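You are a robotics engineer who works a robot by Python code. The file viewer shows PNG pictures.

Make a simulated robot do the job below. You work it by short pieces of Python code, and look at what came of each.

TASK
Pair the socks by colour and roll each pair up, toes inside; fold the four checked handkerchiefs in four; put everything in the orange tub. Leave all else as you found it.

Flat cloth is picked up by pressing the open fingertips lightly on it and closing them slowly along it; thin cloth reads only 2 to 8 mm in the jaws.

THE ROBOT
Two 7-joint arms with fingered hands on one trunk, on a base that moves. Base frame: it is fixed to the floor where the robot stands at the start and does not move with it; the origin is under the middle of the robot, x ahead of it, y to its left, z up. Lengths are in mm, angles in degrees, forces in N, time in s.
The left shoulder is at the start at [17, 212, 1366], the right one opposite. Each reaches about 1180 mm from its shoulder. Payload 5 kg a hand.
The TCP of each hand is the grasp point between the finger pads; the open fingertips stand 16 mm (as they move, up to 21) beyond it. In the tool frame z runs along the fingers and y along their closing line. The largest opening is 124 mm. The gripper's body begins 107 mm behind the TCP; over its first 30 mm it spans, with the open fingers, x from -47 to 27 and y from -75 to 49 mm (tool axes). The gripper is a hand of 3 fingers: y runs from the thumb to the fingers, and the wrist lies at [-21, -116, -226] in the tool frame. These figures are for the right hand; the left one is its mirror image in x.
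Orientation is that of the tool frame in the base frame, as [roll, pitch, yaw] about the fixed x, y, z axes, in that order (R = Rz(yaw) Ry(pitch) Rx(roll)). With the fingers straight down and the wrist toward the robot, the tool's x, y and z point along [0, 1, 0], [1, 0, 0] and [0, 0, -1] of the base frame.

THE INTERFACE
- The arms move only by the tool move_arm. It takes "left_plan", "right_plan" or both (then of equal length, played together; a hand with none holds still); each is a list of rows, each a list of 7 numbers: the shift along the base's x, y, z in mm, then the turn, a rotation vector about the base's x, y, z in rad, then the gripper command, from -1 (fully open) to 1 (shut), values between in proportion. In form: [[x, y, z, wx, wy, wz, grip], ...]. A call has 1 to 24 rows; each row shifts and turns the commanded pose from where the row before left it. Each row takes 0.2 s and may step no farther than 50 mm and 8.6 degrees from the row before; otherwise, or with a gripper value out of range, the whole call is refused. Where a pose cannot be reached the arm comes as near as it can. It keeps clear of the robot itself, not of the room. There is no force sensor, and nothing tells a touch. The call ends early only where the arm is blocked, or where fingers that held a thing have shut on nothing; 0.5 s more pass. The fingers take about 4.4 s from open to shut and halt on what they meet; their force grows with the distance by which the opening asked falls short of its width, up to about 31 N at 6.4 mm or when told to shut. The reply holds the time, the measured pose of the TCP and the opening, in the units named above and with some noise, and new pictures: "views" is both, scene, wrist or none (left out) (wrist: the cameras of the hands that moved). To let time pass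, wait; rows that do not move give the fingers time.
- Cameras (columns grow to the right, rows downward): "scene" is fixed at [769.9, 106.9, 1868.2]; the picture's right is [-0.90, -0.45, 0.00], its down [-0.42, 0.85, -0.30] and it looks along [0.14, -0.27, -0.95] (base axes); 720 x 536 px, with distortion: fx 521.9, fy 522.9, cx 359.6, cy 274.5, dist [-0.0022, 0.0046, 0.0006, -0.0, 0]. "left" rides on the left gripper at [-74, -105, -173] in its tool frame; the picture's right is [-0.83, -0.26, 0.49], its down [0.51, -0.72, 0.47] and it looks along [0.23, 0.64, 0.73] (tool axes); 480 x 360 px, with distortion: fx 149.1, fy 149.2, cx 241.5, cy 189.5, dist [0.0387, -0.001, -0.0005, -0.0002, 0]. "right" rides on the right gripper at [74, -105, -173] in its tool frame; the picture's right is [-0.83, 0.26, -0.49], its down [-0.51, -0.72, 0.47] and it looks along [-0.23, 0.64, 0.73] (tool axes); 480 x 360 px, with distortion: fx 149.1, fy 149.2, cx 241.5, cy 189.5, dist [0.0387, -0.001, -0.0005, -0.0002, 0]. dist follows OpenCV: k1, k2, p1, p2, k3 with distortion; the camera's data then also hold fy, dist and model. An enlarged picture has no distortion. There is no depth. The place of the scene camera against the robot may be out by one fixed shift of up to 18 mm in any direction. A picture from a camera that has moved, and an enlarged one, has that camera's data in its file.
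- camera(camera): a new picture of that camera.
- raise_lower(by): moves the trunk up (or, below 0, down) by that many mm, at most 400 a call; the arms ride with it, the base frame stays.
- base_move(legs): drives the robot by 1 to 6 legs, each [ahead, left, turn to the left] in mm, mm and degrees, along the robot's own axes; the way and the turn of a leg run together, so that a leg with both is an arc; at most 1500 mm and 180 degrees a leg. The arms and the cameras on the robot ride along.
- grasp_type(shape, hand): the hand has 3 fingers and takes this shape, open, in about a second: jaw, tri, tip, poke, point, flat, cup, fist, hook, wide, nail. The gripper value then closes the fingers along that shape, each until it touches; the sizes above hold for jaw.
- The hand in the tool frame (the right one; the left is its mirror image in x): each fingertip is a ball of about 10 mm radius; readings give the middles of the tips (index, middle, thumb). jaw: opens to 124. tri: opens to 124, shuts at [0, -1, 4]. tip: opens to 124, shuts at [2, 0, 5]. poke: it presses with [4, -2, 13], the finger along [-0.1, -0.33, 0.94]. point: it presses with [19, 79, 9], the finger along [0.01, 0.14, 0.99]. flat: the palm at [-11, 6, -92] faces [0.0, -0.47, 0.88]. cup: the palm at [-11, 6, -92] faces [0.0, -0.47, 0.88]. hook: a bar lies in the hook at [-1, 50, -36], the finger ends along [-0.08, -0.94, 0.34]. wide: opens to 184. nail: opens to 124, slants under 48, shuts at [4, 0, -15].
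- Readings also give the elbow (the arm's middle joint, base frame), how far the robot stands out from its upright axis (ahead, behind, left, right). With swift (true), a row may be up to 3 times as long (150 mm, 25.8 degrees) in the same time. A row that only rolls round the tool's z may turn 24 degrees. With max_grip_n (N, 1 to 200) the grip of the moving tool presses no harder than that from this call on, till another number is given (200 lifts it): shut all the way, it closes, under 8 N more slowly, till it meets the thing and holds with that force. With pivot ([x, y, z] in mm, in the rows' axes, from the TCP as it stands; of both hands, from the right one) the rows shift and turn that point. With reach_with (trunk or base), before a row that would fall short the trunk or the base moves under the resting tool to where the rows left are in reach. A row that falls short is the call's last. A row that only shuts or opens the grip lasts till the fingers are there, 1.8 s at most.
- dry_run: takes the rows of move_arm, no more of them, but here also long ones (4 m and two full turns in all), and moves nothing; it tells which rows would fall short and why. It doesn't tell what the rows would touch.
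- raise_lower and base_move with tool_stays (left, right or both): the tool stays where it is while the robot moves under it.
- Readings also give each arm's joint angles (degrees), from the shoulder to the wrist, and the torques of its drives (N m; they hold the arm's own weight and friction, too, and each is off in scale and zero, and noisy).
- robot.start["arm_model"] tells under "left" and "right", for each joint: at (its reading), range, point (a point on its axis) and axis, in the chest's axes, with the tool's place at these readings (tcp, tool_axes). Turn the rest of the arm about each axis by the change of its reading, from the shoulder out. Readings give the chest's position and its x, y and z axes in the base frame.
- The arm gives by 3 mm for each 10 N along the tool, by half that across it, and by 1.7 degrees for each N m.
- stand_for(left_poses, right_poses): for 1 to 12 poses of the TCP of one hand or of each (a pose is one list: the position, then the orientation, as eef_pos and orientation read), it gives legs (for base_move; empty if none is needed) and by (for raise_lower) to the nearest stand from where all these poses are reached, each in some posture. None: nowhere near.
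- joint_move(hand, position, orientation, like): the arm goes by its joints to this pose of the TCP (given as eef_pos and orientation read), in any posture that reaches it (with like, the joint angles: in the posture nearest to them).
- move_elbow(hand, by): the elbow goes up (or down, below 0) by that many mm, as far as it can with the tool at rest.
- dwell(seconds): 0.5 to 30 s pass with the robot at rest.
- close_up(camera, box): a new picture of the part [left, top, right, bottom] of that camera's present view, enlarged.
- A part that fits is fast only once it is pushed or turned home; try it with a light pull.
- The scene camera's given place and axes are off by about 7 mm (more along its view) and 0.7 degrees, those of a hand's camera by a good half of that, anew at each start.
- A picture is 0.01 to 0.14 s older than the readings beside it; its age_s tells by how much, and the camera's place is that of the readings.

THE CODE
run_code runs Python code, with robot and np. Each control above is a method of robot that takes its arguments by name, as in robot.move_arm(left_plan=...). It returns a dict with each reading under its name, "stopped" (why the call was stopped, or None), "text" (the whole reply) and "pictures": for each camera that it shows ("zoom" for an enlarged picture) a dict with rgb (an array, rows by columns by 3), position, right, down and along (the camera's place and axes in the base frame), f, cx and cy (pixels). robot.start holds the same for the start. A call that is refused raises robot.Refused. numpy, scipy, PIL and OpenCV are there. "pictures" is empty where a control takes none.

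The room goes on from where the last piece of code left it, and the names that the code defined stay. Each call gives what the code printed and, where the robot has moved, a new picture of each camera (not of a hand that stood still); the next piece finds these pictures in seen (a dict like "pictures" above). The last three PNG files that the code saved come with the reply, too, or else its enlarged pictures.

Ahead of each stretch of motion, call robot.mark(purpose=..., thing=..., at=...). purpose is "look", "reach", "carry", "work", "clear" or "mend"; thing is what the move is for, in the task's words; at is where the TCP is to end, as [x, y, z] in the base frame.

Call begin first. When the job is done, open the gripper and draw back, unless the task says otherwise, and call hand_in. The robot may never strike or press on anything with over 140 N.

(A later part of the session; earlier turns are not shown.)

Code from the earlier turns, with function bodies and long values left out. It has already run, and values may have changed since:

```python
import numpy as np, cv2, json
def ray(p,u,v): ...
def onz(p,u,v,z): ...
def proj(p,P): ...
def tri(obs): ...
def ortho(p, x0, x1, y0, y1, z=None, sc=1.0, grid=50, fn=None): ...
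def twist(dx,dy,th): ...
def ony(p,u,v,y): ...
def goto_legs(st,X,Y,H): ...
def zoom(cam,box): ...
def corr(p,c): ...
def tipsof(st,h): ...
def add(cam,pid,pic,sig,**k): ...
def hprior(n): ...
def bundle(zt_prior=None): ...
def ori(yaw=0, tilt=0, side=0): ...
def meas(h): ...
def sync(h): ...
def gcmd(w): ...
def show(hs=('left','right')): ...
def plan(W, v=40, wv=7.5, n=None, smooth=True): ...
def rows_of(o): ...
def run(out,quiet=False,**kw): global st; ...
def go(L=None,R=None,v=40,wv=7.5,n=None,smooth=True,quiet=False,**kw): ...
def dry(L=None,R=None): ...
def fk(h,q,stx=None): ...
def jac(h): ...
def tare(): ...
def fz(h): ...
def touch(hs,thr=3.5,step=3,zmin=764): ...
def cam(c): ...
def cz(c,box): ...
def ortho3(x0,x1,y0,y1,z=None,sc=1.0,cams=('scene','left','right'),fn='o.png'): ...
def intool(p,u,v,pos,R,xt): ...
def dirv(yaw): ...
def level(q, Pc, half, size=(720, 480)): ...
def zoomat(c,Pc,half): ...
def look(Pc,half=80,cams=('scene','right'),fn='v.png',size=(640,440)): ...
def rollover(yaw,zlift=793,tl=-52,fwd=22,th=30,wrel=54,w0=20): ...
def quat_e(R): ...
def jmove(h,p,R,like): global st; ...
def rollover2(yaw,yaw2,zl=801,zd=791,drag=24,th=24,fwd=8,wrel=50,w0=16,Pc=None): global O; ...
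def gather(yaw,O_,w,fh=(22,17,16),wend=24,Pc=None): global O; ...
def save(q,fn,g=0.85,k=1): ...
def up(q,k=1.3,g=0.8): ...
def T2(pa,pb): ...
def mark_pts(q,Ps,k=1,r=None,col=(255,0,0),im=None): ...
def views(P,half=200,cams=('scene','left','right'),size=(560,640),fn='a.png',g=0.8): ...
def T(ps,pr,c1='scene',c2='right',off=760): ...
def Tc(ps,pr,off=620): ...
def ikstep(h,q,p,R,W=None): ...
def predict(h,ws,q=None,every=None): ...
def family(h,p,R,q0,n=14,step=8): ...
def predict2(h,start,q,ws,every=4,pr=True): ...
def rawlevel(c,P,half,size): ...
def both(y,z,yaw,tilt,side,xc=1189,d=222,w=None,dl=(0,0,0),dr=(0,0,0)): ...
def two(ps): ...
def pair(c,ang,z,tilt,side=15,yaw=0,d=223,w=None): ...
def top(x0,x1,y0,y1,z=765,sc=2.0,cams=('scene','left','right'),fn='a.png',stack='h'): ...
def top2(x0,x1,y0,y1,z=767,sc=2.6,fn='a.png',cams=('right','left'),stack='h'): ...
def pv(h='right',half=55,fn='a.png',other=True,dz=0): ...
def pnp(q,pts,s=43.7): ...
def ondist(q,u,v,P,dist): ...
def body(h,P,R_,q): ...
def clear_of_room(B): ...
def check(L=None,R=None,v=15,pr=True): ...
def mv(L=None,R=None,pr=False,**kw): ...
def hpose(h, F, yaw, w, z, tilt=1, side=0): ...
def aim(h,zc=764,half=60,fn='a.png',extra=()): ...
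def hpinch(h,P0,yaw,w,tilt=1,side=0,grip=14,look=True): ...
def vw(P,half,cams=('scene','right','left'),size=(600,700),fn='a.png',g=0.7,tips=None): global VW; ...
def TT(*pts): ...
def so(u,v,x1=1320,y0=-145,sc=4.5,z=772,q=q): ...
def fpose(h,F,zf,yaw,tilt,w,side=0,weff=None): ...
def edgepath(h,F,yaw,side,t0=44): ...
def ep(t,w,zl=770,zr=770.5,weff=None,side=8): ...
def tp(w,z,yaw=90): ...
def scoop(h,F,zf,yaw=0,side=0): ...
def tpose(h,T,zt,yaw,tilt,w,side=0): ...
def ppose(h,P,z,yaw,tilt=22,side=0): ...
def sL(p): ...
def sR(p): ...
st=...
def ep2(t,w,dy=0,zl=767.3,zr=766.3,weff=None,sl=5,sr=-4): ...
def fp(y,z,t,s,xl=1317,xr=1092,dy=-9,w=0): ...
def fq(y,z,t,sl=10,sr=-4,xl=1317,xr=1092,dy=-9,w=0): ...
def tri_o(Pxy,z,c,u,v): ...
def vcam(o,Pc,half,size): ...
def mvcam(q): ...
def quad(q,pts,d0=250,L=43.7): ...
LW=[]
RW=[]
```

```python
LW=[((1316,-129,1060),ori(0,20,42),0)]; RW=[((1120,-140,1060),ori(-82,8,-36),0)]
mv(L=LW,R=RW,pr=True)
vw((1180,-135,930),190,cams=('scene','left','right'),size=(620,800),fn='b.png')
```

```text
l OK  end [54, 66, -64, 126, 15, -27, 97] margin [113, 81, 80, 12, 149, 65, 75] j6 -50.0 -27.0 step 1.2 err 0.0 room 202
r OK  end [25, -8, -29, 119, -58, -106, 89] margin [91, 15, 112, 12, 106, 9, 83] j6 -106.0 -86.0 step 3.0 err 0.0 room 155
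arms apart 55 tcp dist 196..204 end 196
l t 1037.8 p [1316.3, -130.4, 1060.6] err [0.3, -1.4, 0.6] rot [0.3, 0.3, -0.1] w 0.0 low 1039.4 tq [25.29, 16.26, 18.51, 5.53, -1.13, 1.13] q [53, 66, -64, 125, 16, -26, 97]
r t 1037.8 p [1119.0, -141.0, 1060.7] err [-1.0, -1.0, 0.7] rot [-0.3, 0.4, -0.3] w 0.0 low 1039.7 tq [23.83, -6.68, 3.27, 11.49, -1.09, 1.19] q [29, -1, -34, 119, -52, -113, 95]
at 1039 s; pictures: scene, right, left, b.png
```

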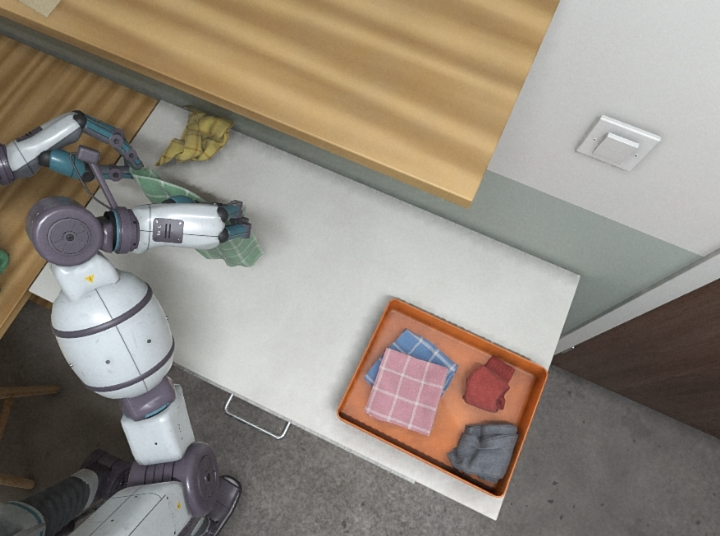

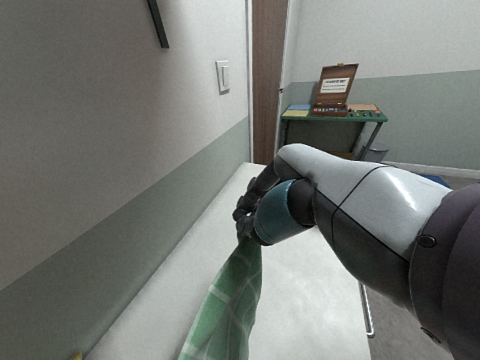

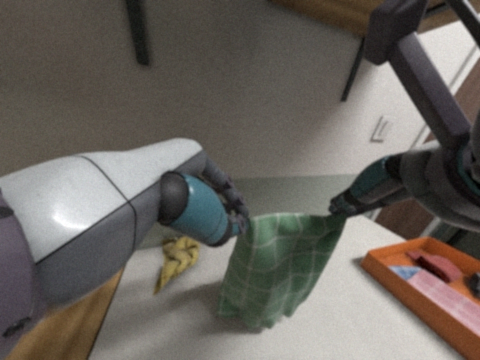

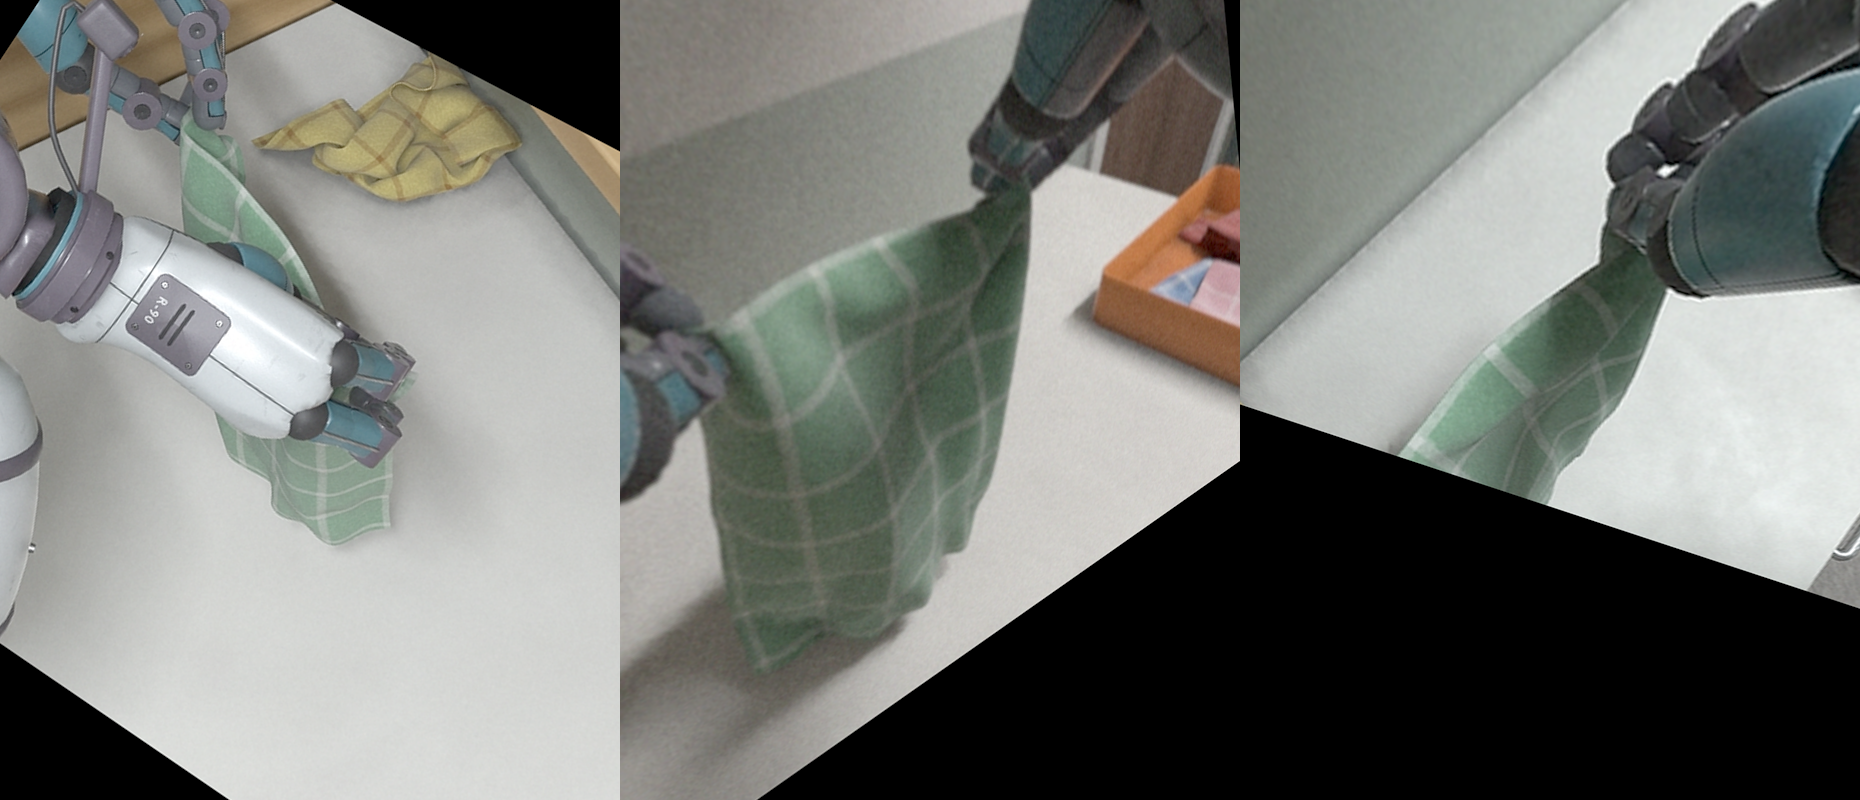

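```python
def jq(h,ws):
    q=st[h+'_joint angles']; o=plan({h:ws},15,4)[h]; mx=0
    for P,R_ in zip(o[0],o[1]): q,e=ikstep(h,q,P,R_); mx=min(mx,q[5])
    return q.round().astype(int).tolist(),round(mx)
for P in [(1080,-40,1045),(1050,-40,1045),(1080,-80,990),(1080,-150,920),(1080,-300,800),(1110,0,930),(1110,130,790),(1110,165,900)]:
  for o_ in [(-82,8,-36),(-75,-10,-45),(-65,0,-40)]:
    print(P,o_,jq('right',[(P,ori(*o_),0)]))
```

```text
(1080, -40, 1045) (-82, 8, -36) ([19, 4, -36, 133, -54, -116, 94], -116)
(1080, -40, 1045) (-75, -10, -45) ([12, 3, -25, 141, -34, -104, 101], -113)
(1080, -40, 1045) (-65, 0, -40) ([13, 9, -28, 141, -32, -103, 91], -113)
(1050, -40, 1045) (-82, 8, -36) ([18, 7, -33, 135, -52, -115, 93], -115)
(1050, -40, 1045) (-75, -10, -45) ([11, 5, -21, 142, -31, -103, 99], -113)
(1050, -40, 1045) (-65, 0, -40) ([12, 11, -24, 143, -28, -102, 90], -113)
(1080, -80, 990) (-82, 8, -36) ([18, 5, -34, 125, -51, -109, 100], -113)
(1080, -80, 990) (-75, -10, -45) ([11, 5, -24, 133, -32, -96, 106], -113)
(1080, -80, 990) (-65, 0, -40) ([12, 10, -27, 133, -30, -95, 96], -113)
(1080, -150, 920) (-82, 8, -36) ([20, 4, -31, 112, -47, -99, 108], -113)
(1080, -150, 920) (-75, -10, -45) ([14, 5, -22, 119, -29, -86, 111], -113)
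(1080, -150, 920) (-65, 0, -40) ([15, 11, -26, 120, -28, -85, 102], -113)
(1080, -300, 800) (-82, 8, -36) ([32, 1, -28, 79, -44, -82, 120], -113)
(1080, -300, 800) (-75, -10, -45) ([26, 3, -21, 87, -28, -68, 119], -113)
(1080, -300, 800) (-65, 0, -40) ([27, 8, -25, 88, -27, -66, 110], -113)
(1110, 0, 930) (-82, 8, -36) ([8, 7, -41, 127, -56, -108, 109], -113)
(1110, 0, 930) (-75, -10, -45) ([0, 9, -32, 135, -39, -92, 116], -113)
(1110, 0, 930) (-65, 0, -40) ([3, 14, -35, 135, -38, -92, 106], -113)
(1110, 130, 790) (-82, 8, -36) ([-8, 14, -47, 121, -61, -100, 130], -113)
(1110, 130, 790) (-75, -10, -45) ([-16, 19, -39, 128, -49, -79, 140], -113)
(1110, 130, 790) (-65, 0, -40) ([-13, 24, -44, 128, -51, -80, 130], -113)
(1110, 165, 900) (-82, 8, -36) ([-7, 14, -53, 135, -67, -110, 120], -114)
(1110, 165, 900) (-75, -10, -45) ([-17, 20, -44, 143, -52, -90, 131], -113)
(1110, 165, 900) (-65, 0, -40) ([-14, 24, -48, 143, -53, -91, 121], -113)
at 1039 s; pictures: none, as the robot has not moved
```

```python
def gq(y,z,tl,sl=36,orr=(-78,2,-40),xr=1118,d=206,dy=-10,wl=0,wr=0): return ((xr+d,y+1.5,z),ori(0,tl,sl),wl),((xr,y+dy,z),ori(*orr),wr)
robot.mark(purpose='work',thing='green handkerchief: lay it flat on the table',at=[1324,-125,790])
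W=two([gq(-75,990,26,40,(-80,4,-39),d=202),gq(20,920,34),gq(115,890,40),gq(172,900,42,orr=(-80,5,-37))])
if check(**W):
    mv(**W,v=30)
    vw((1200,130,790),200,cams=('scene','left','right'),size=(620,800),fn='b.png')
```

```text
l OK  end [-30, 55, -27, 133, -102, -28, 150] margin [36, 75, 83, 11, 62, 87, 22] j6 -28.0 -20.0 step 6.8 err 0.0001 room 142
r BAD end [-11, 12, -50, 136, -66, -104, 119] margin [55, 22, 97, 8, 98, 2, 51] j6 -113.0 -98.0 step 2.2 err 0.0 room 169
arms apart 55 tcp dist 196..206 end 206
at 1039 s; pictures: none, as the robot has not moved
```

```python
W1=[gq(-75,990,26,36,(-79,3,-40),d=202),gq(20,920,34,28),gq(115,890,40,24),gq(172,900,42,24,orr=(-80,5,-38))]
W2=[gq(172,850,40,24),gq(165,808,36,24),gq(95,812,18,24,(-80,5,-30)),gq(-30,808,0,22,(-80,5,-20)),gq(-122,790,-8,20,(-80,5,-15))]
check(**two(W1)); check(**two(W1+W2))
rr=robot.dry_run(**{h+'_plan':rows_of(o) for h,o in plan({'left':[w[0] for w in W1],'right':[w[1] for w in W1]},40,7.5,None,True).items()}); print(rr['text'][:600])
```

```text
l OK  end [-9, 64, -56, 137, -82, -52, 124] margin [57, 81, 83, 7, 82, 63, 48] j6 -52.0 -27.0 step 4.6 err 0.0001 room 159
r BAD end [-12, 13, -50, 136, -67, -103, 120] margin [54, 22, 97, 8, 97, 2, 51] j6 -113.0 -98.0 step 2.3 err 0.0 room 169
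arms apart 55 tcp dist 196..206 end 206
l OK  end [49, 49, -69, 105, 36, -49, 69] margin [57, 72, 78, 7, 81, 63, 44] j6 -52.0 -27.0 step 10.1 err 0.0001 room 83
r BAD end [22, -1, -31, 96, -41, -105, 103] margin [53, 22, 97, 8, 97, 2, 38] j6 -113.0 -93.0 step 3.2 err 0.0 room 91
arms apart -8 tcp dist 196..206 end 206
every row is in reach
left fingertips at the last pose, as now bent (base frame): [[1314.0, 165.0, 907.0], [1337.0, 164.0, 895.0], [1322.0, 176.0, 895.0]]
right fingertips at the last pose, as now bent (base frame): [[1114.0, 151.0, 903.0], [1107.0, 169.0, 889.0], [1122.0, 163.0, 897.0]]
at 1039 s; pictures: scene
```

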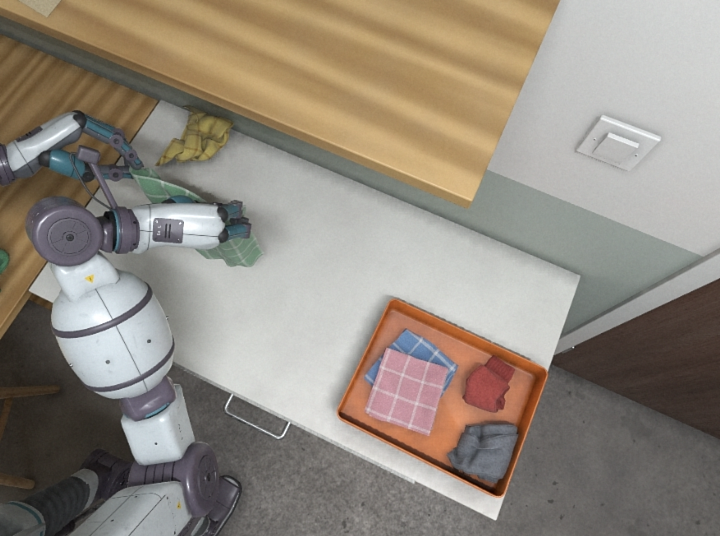

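```python
assert go(**two(W1),v=30)
vw((1200,130,790),200,cams=('scene','left','right'),size=(620,800),fn='b.png')
```

```text
l t 1042.0 p [1323.3, 171.1, 901.2] err [-0.7, -2.4, 1.2] rot [0.2, 0.7, -0.0] w 0.0 low 885.2 tq [2.54, 18.64, 4.86, 11.93, -1.74, -0.42] q [-9, 64, -56, 137, -81, -52, 124]
r t 1042.0 p [1116.1, 161.1, 900.2] err [-1.9, -0.9, 0.2] rot [-0.0, 0.2, -0.2] w 0.0 low 878.3 tq [-2.56, -0.86, -0.32, 14.46, -1.3, 0.53] q [-11, 13, -50, 136, -67, -103, 120]
at 1042 s; pictures: scene, right, left, b.png
```

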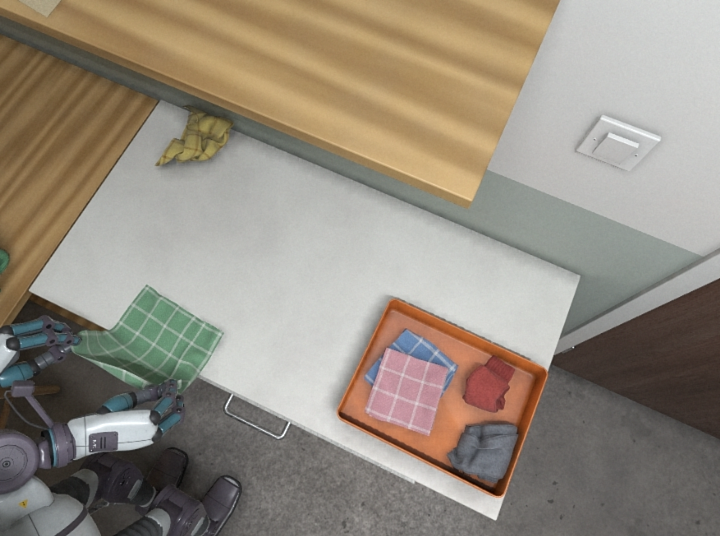

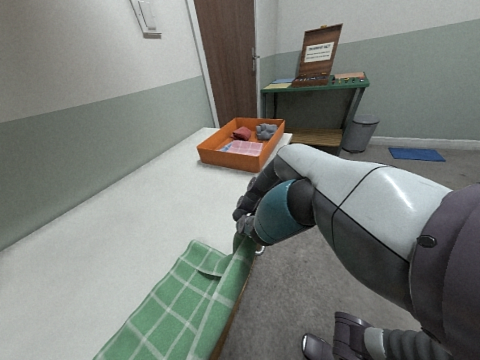

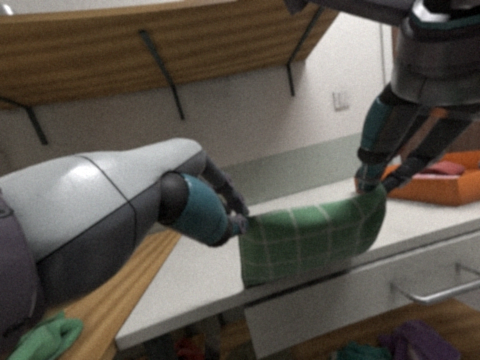

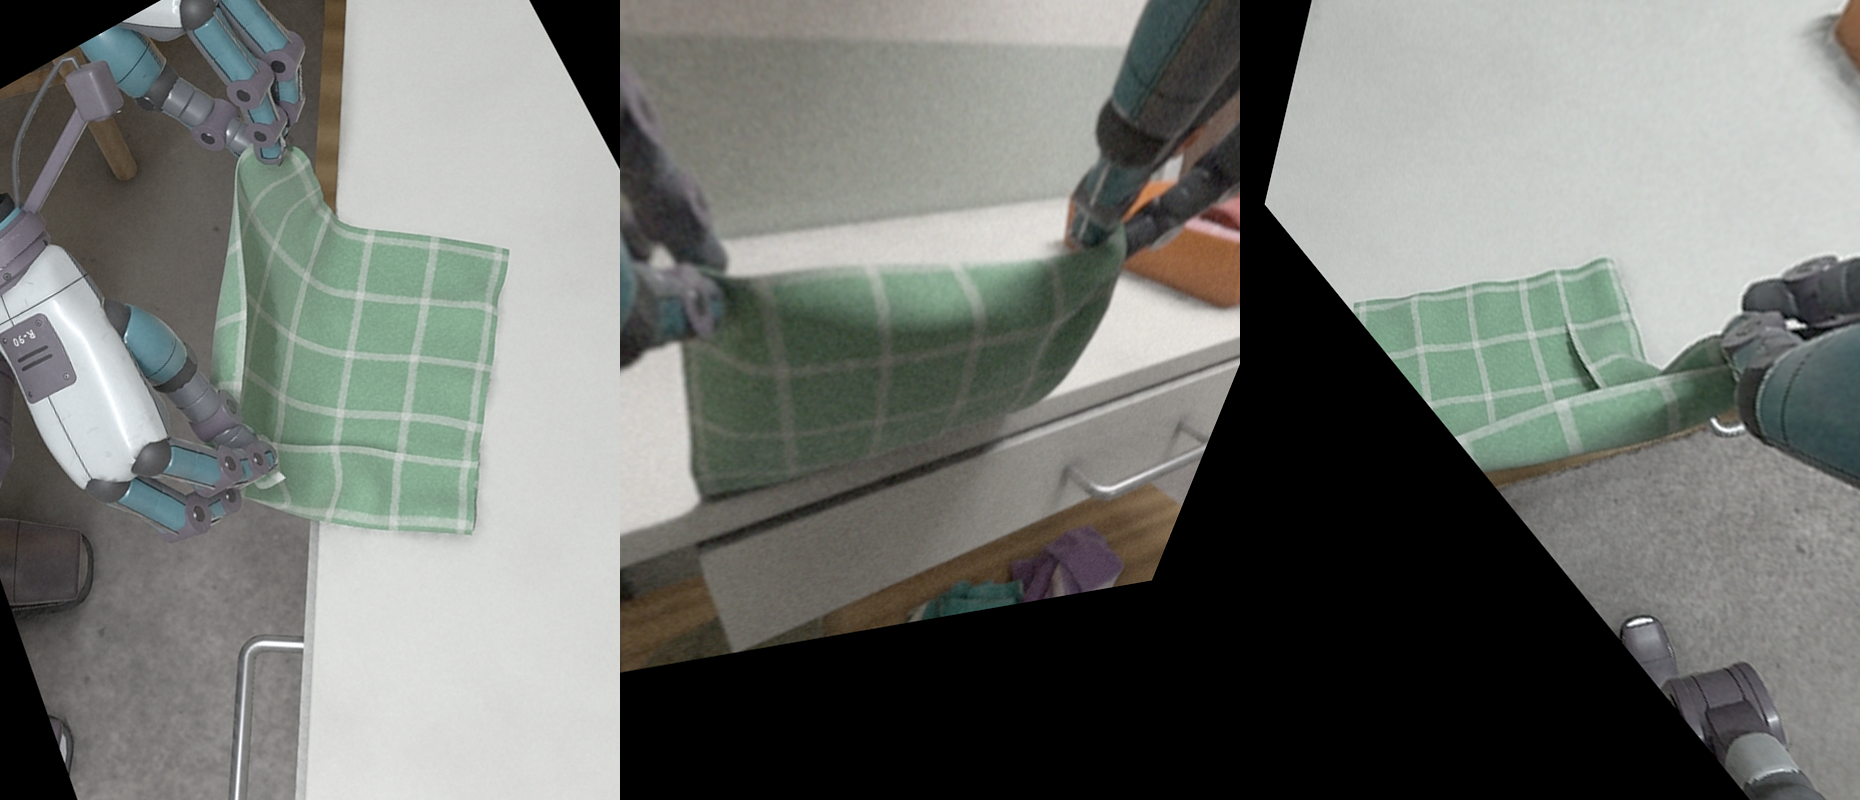

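```python
top2(1040,1380,-60,200,z=765,sc=3.2,fn='a.png',cams=('scene',))
for z,y in [(940,178),(960,185),(930,200)]:
    check(**two([gq(y,z,42,26,(-80,5,-38),d=210)]))
```

```text
l BAD end [-10, 68, -55, 142, -81, -53, 125] margin [56, 79, 91, 2, 82, 62, 47] j6 -53.0 -52.0 step 1.7 err 0.0 room 467
r OK  end [-11, 11, -52, 141, -70, -106, 115] margin [55, 34, 95, 3, 94, 9, 52] j6 -106.0 -103.0 step 1.9 err 0.0 room 294
arms apart 55 tcp dist 206..210 end 210
l BAD end [-11, 70, -55, 145, -80, -54, 123] margin [55, 77, 91, -1, 82, 61, 48] j6 -54.0 -52.0 step 1.6 err 0.0 room 457
r BAD end [-11, 10, -53, 143, -72, -107, 112] margin [55, 33, 94, 1, 92, 8, 52] j6 -107.0 -103.0 step 1.8 err 0.0 room 316
arms apart 55 tcp dist 206..210 end 210
l BAD end [-12, 68, -57, 141, -85, -54, 126] margin [54, 79, 90, 3, 79, 61, 46] j6 -54.0 -52.0 step 1.4 err 0.0 room 489
r OK  end [-13, 13, -54, 140, -71, -105, 118] margin [53, 36, 93, 4, 93, 10, 52] j6 -105.0 -103.0 step 1.5 err 0.0 room 294
arms apart 55 tcp dist 206..210 end 210
at 1042 s; pictures: a.png
```

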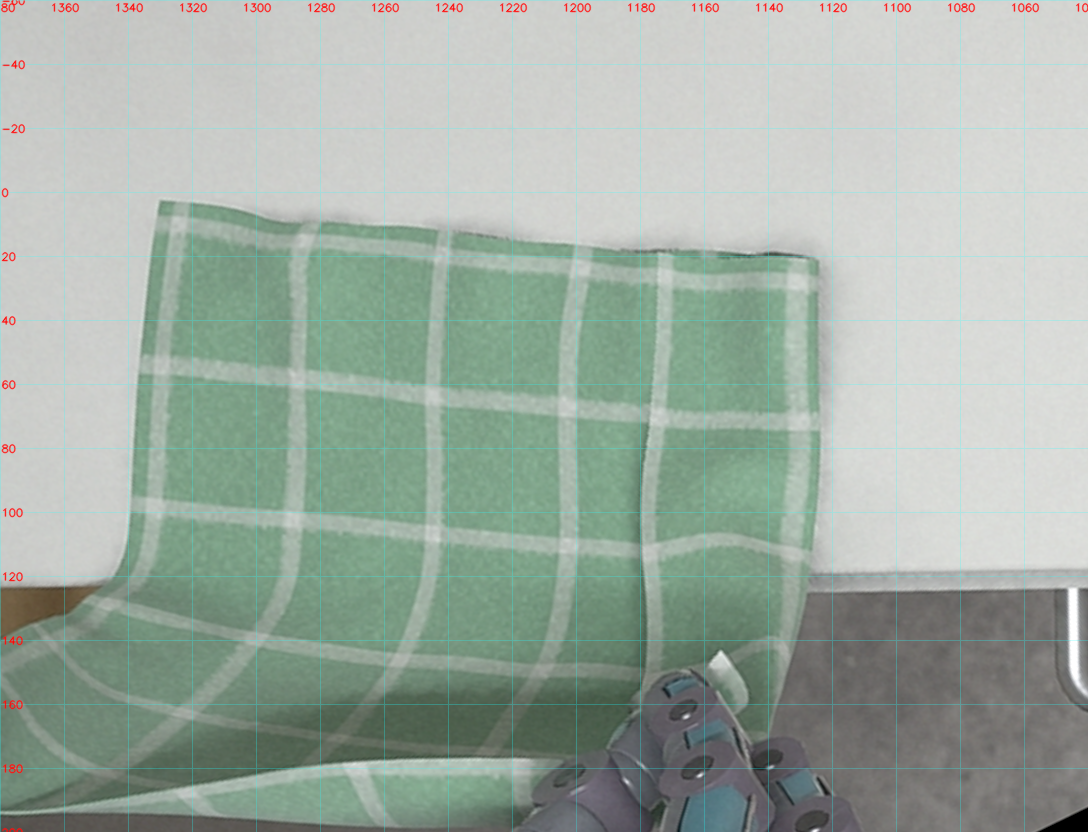

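```python
W=two([gq(70,895,28,28,(-80,5,-38),1114,209),gq(-50,868,12,36,(-80,5,-34),1106,210),gq(-160,825,0,40,(-80,5,-28),1098,210),gq(-272,792,-10,40,(-80,5,-20),1092,210)])
if check(**W):
    mv(**W,v=25)
    top2(1020,1380,-330,60,z=765,sc=1.7,fn='a.png',cams=('scene','left','right'))
```

```text
l OK  end [85, 38, -116, 77, 98, -7, 48] margin [57, 61, 31, 6, 66, 63, 48] j6 -52.0 -7.0 step 20.1 err 0.0001 room 65
r OK  end [35, -2, -26, 77, -37, -92, 107] margin [55, 21, 97, 8, 97, 12, 52] j6 -103.0 -92.0 step 3.3 err 0.0 room 90
arms apart 43 tcp dist 206..210 end 210
l t 1047.7 p [1301.3, -272.4, 792.7] err [-0.7, -1.9, 0.7] rot [0.1, 0.4, 0.3] w 0.0 low 770.1 tq [41.72, 3.19, 15.81, 0.34, -0.28, 1.41] q [83, 38, -114, 77, 99, -8, 46]
r t 1047.7 p [1090.8, -282.7, 792.0] err [-1.2, -0.7, 0.0] rot [0.1, 0.2, 0.1] w 0.0 low 773.6 tq [32.9, -5.24, 3.43, 15.73, -1.34, 0.34] q [36, -1, -27, 76, -35, -93, 108]
at 1048 s; pictures: scene, right, left, a.png
```

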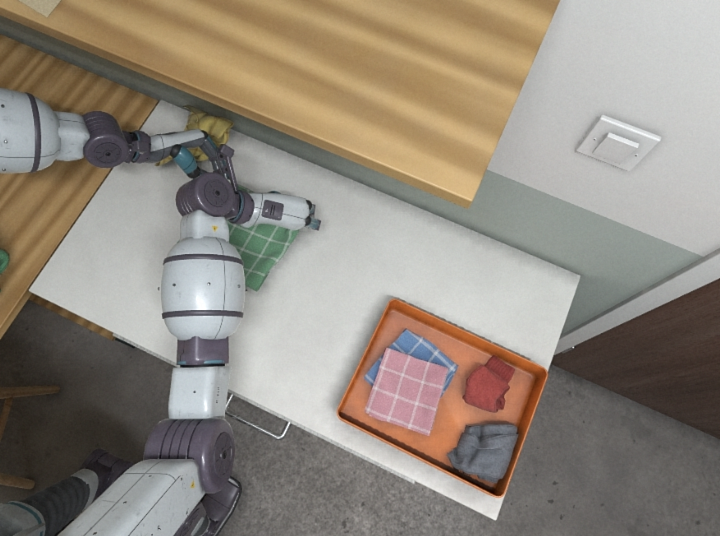

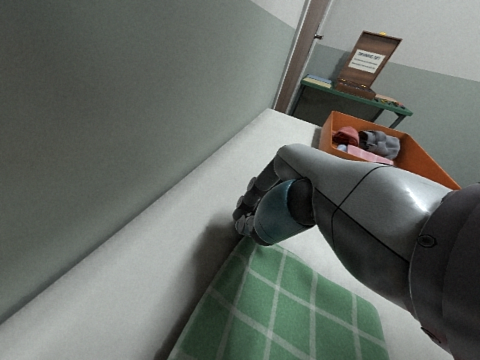

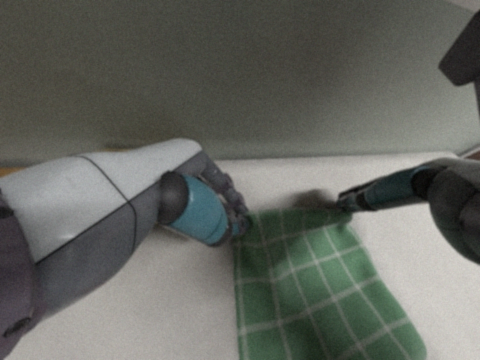

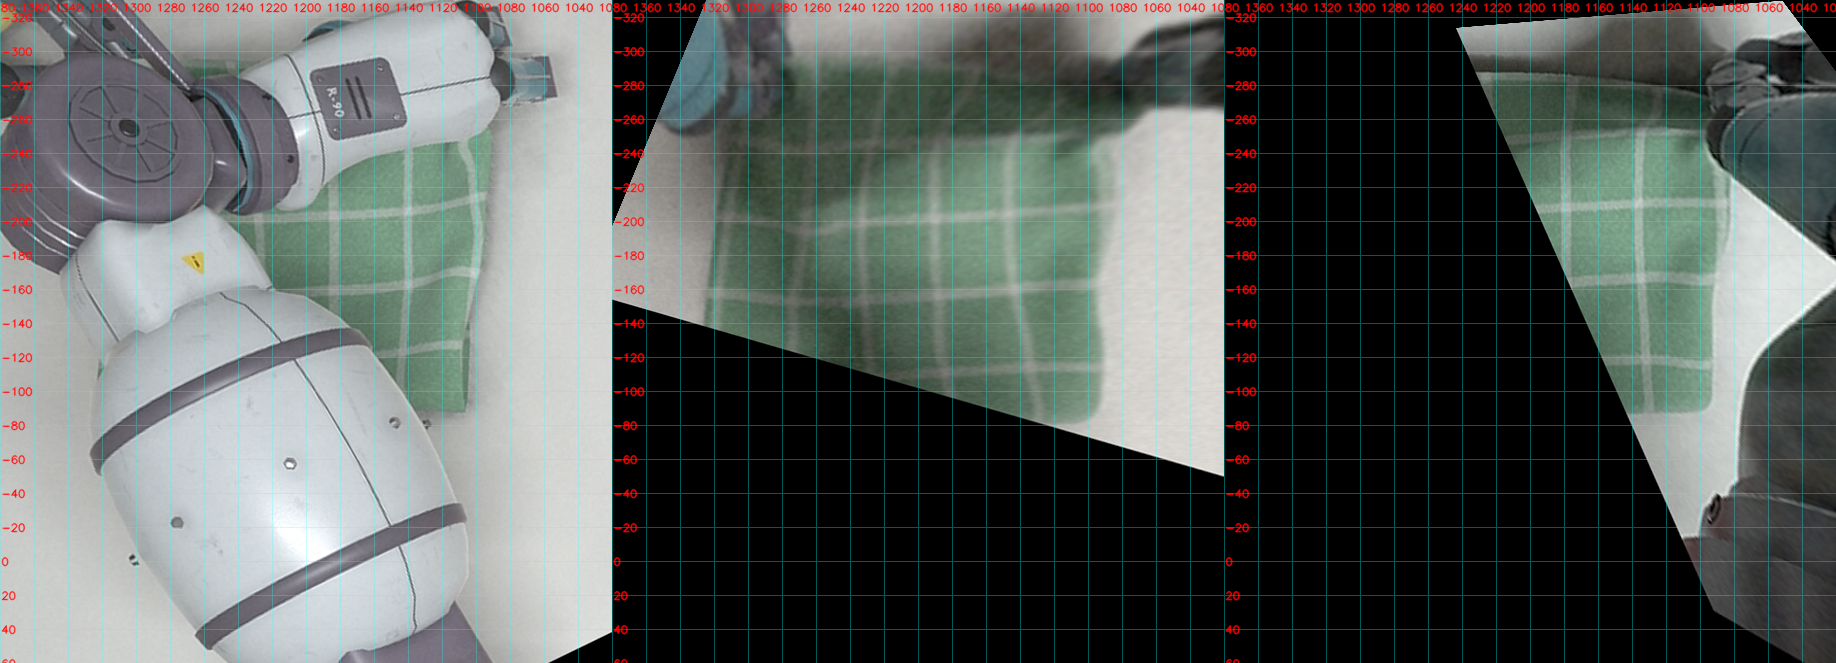

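```python
robot.mark(purpose='mend',thing='green handkerchief: lay it flat again',at=[1328,130,780])
Wa=[gq(-255,900,4,40,(-80,5,-30),1100,209),gq(-190,1055,18,40,(-79,3,-40),1112,208)]
Wb=[gq(-110,990,24,36,(-79,3,-40),1116,209),gq(-25,905,32,30,(-79,3,-41),1118,210),gq(58,835,40,24,(-79,2,-43),1118,210),gq(128,786,46,20,(-79,0,-45),1118,210)]
if check(**two(Wa+Wb)):
    mv(**two(Wa),v=30)
    vw((1200,-190,930),190,cams=('scene','left','right'),size=(620,800),fn='b.png')
```

```text
l OK  end [5, 56, -69, 118, -88, -57, 132] margin [71, 60, 23, 16, 66, 58, 40] j6 -57.0 -2.0 step 23.7 err 0.0001 room 77
r OK  end [-10, 17, -46, 122, -59, -88, 141] margin [56, 22, 101, 20, 105, 8, 31] j6 -107.0 -88.0 step 2.2 err 0.0 room 74
arms apart 59 tcp dist 208..210 end 210
l t 1050.9 p [1319.7, -189.8, 1055.9] err [-0.3, -1.3, 0.9] rot [0.4, 0.3, 0.3] w 0.0 low 1034.8 tq [30.12, 12.3, 19.21, 4.16, -0.92, 1.54] q [64, 62, -72, 118, 24, -26, 92]
r t 1050.9 p [1111.3, -200.0, 1056.6] err [-0.7, 0.0, 1.6] rot [0.1, 0.0, -0.0] w 0.0 low 1034.1 tq [27.6, -3.7, 4.48, 12.91, -0.93, 1.15] q [32, 1, -30, 115, -41, -106, 100]
at 1053 s; pictures: scene, right, left, b.png
```

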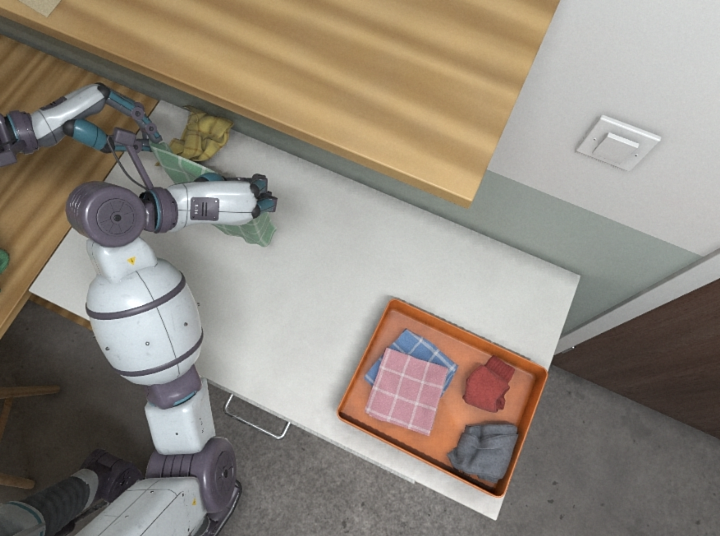

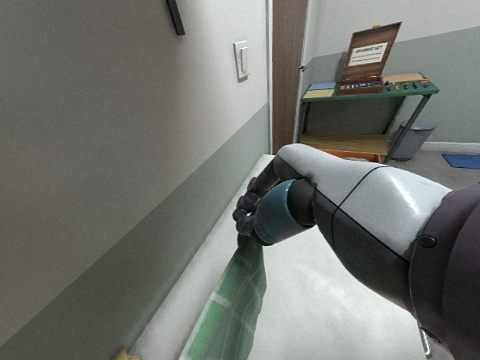

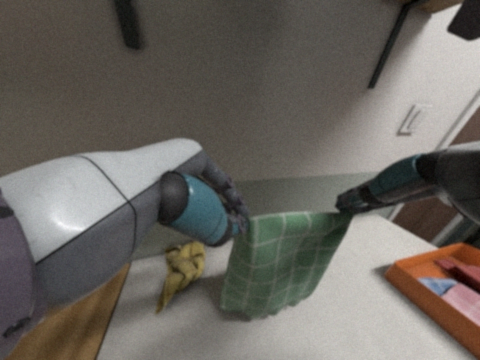

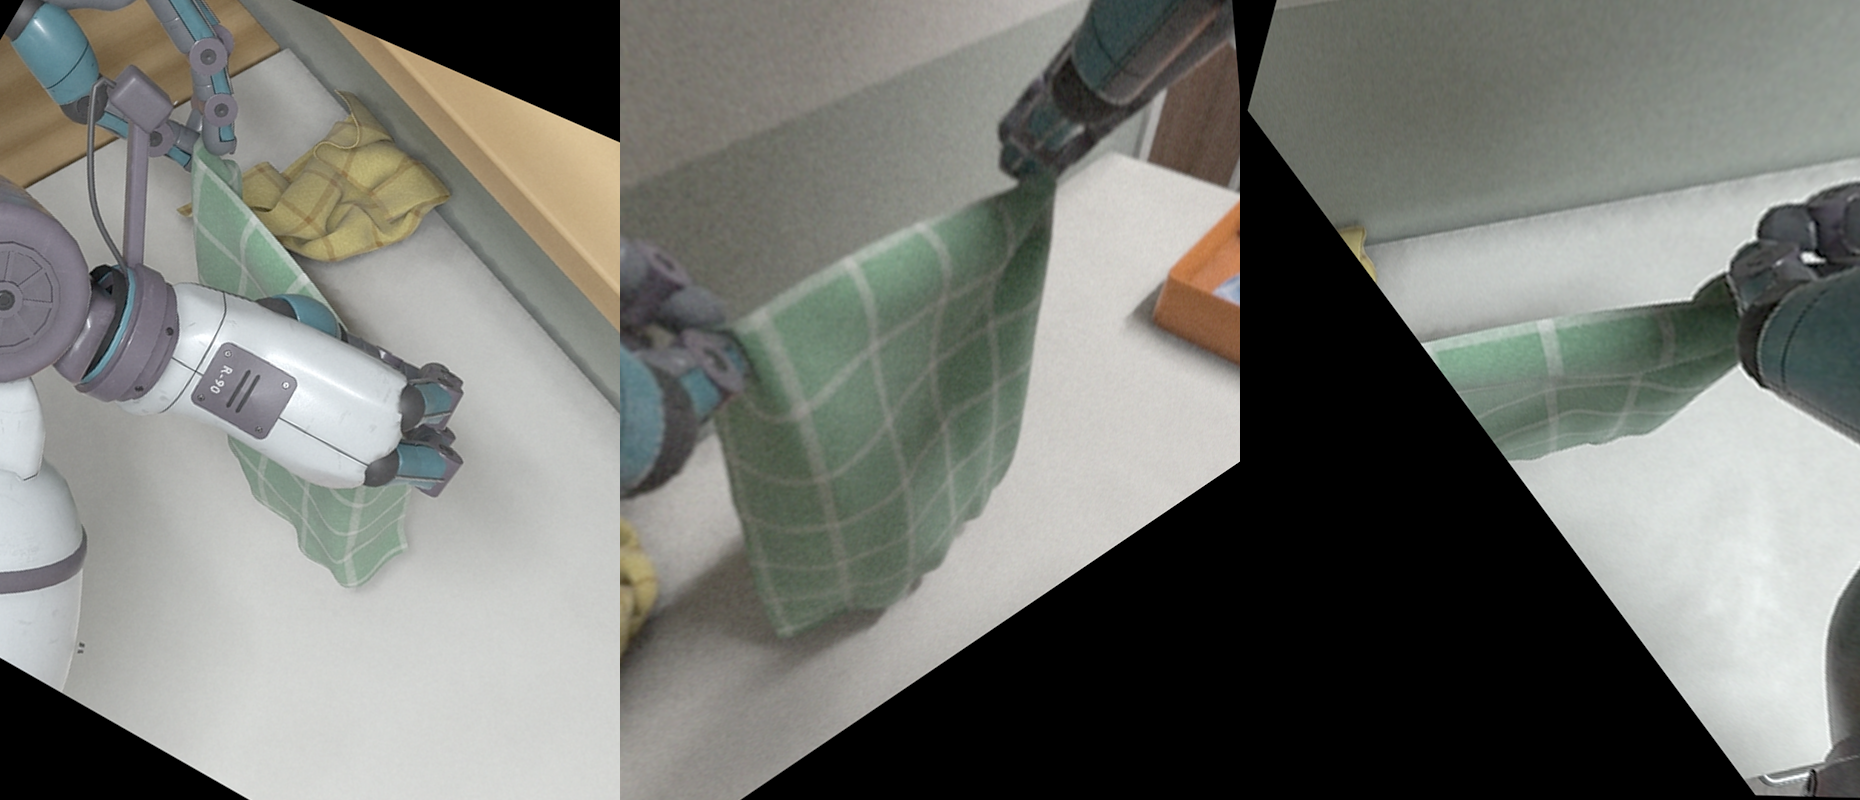

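```python
mv(**two(Wb),v=25,pr=True)
top2(1020,1380,-190,200,z=765,sc=1.7,fn='a.png',cams=('scene','left','right'))
vw((1118,120,778),70,cams=('scene','left','right'),size=(620,700),fn='b.png')
```

```text
l OK  end [-4, 53, -58, 119, -91, -51, 132] margin [62, 76, 75, 16, 73, 64, 40] j6 -51.0 -26.0 step 4.2 err 0.0 room 83
r OK  end [-11, 17, -46, 122, -59, -88, 141] margin [55, 24, 101, 20, 105, 9, 31] j6 -106.0 -88.0 step 2.0 err 0.0 room 74
arms apart 59 tcp dist 208..210 end 210
l t 1059.2 p [1327.8, 129.0, 787.6] err [-0.2, -0.5, 1.6] rot [0.3, 0.7, -0.4] w 0.0 low 771.7 tq [5.24, 17.71, 5.74, 12.74, -1.53, -1.03] q [-4, 54, -58, 119, -91, -51, 133]
r t 1059.2 p [1117.0, 118.0, 786.5] err [-1.0, 0.0, 0.5] rot [-0.1, -0.0, -0.1] w 0.0 low 762.8 tq [-1.09, 0.7, 0.73, 15.51, -1.56, 0.38] q [-10, 17, -46, 122, -59, -88, 141]
at 1059 s; pictures: scene, right, left, a.png, b.png
```

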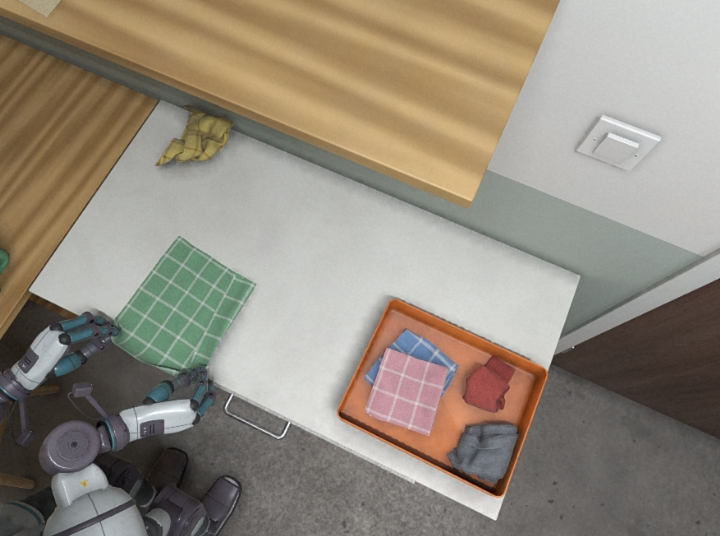

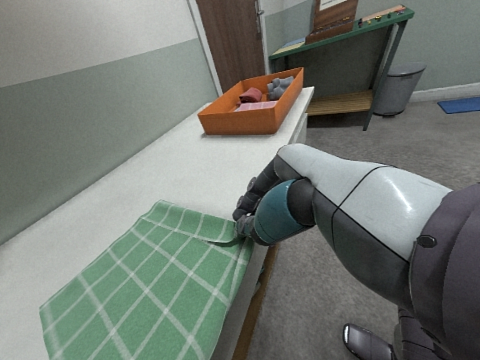

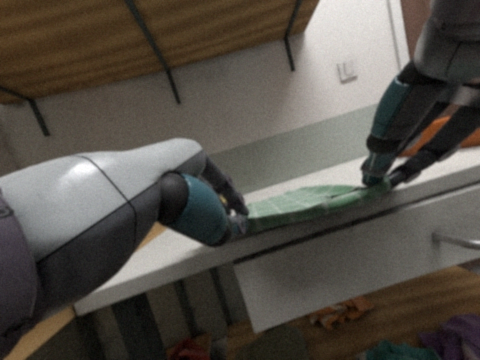

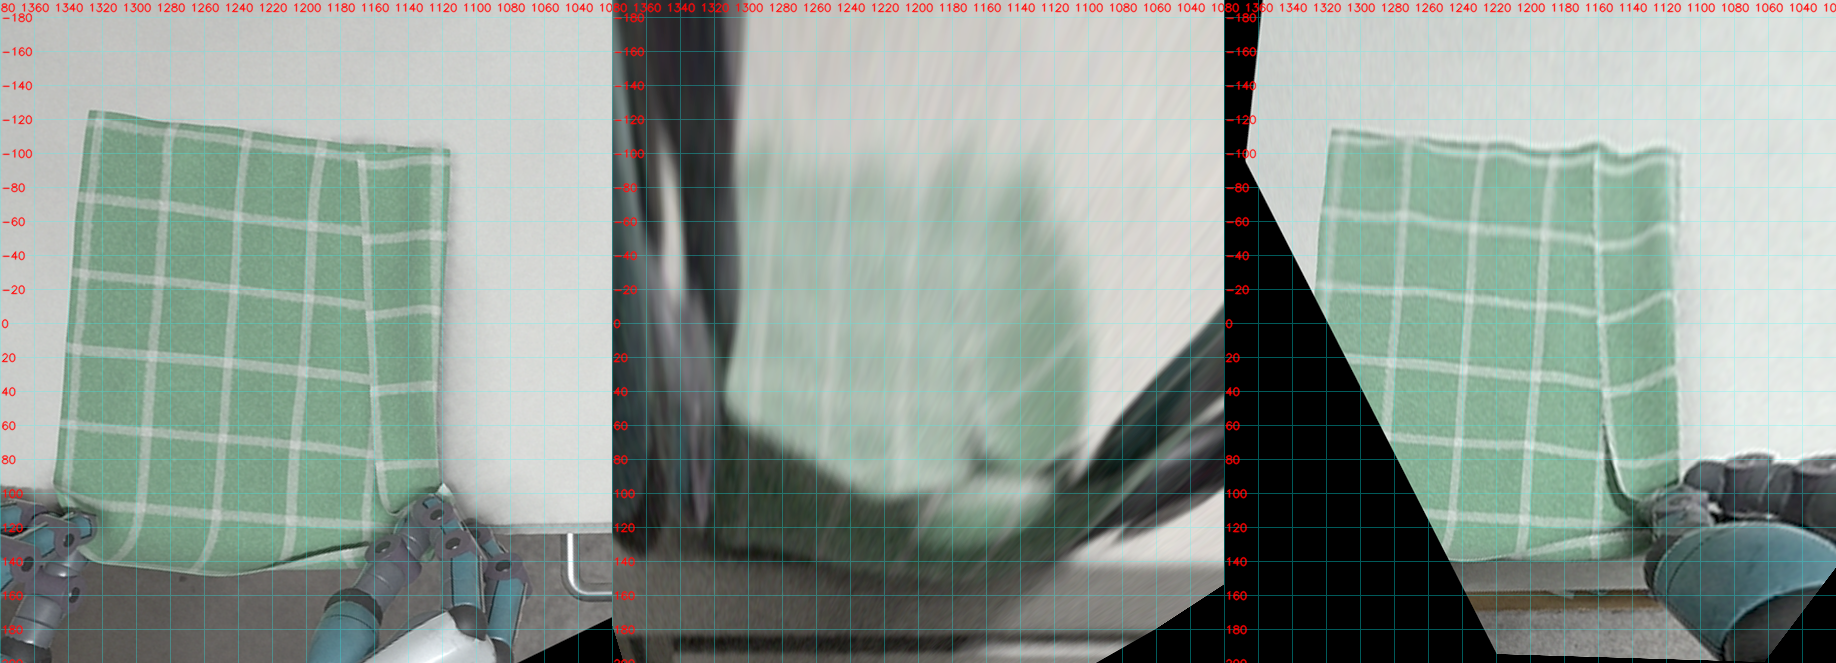

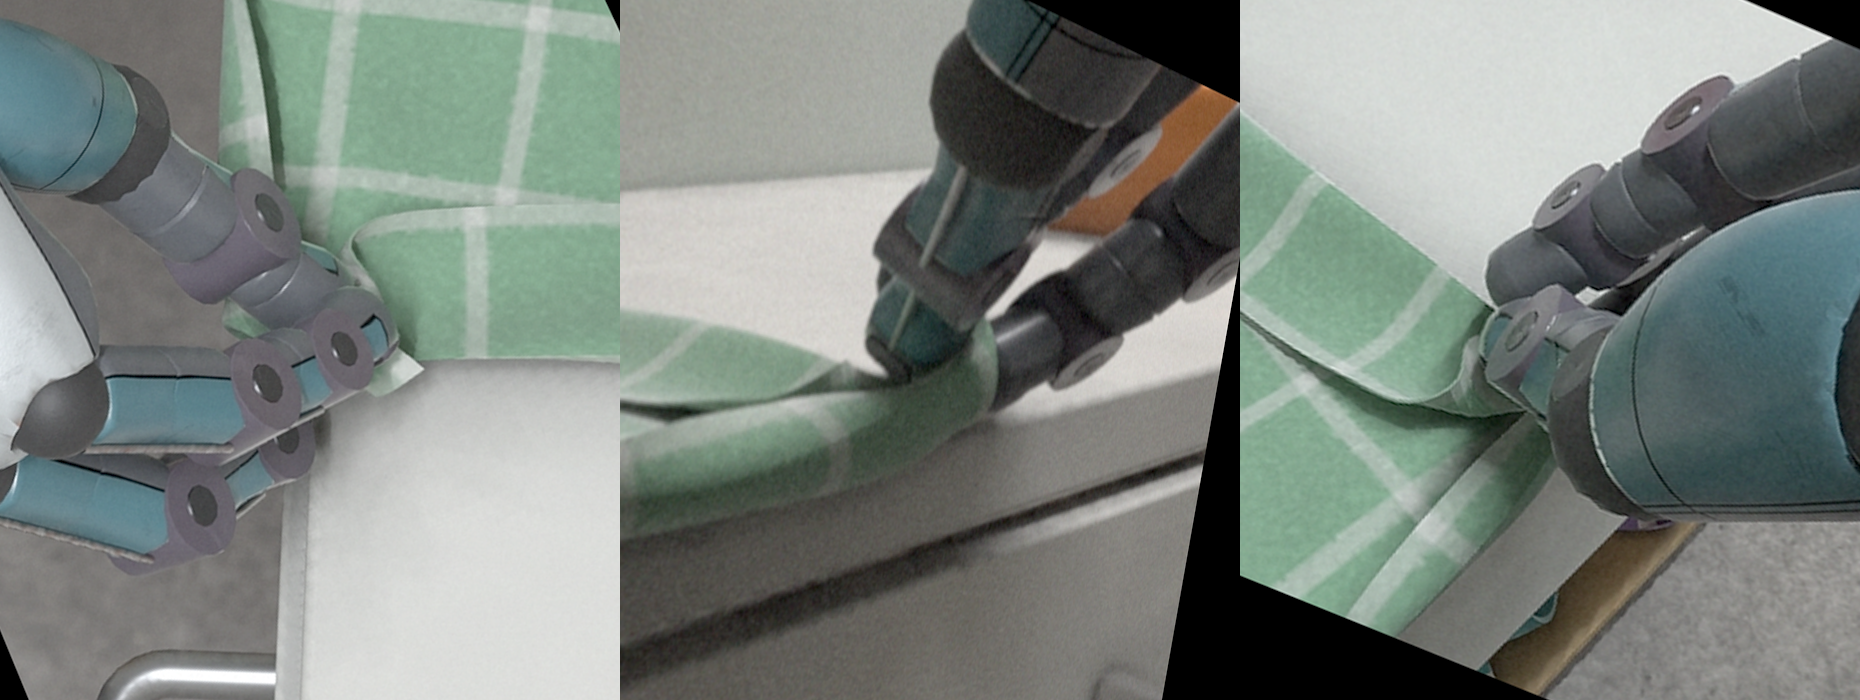

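```python
robot.mark(purpose='clear',thing='green handkerchief: right corner',at=[1110,140,840])
mv(R=[((1116,126,786),ori(-79,0,-45),4),((1110,136,790),ori(-76,0,-42),30),((1105,145,835),ori(-55,5,-28),38)],n=[2,5,5],pr=True)
top2(1020,1380,-190,200,z=765,sc=1.7,fn='a.png',cams=('scene','right'))
vw((1135,115,772),70,cams=('scene','left','right'),size=(620,700),fn='b.png')
```

```text
r OK  end [-8, 28, -48, 136, -45, -92, 111] margin [54, 40, 99, 8, 105, 23, 31] j6 -92.0 -89.0 step 4.1 err 0.0 room 224
arms apart 64
r t 1062.5 p [1104.4, 145.5, 835.7] err [-0.6, 0.5, 0.7] rot [-0.2, 0.0, -0.1] w 35.1 low 817.2 tq [0.22, 6.28, 3.87, 15.84, -1.42, 0.7] q [-6, 29, -50, 136, -44, -93, 113]
at 1063 s; pictures: scene, right, a.png, b.png
```

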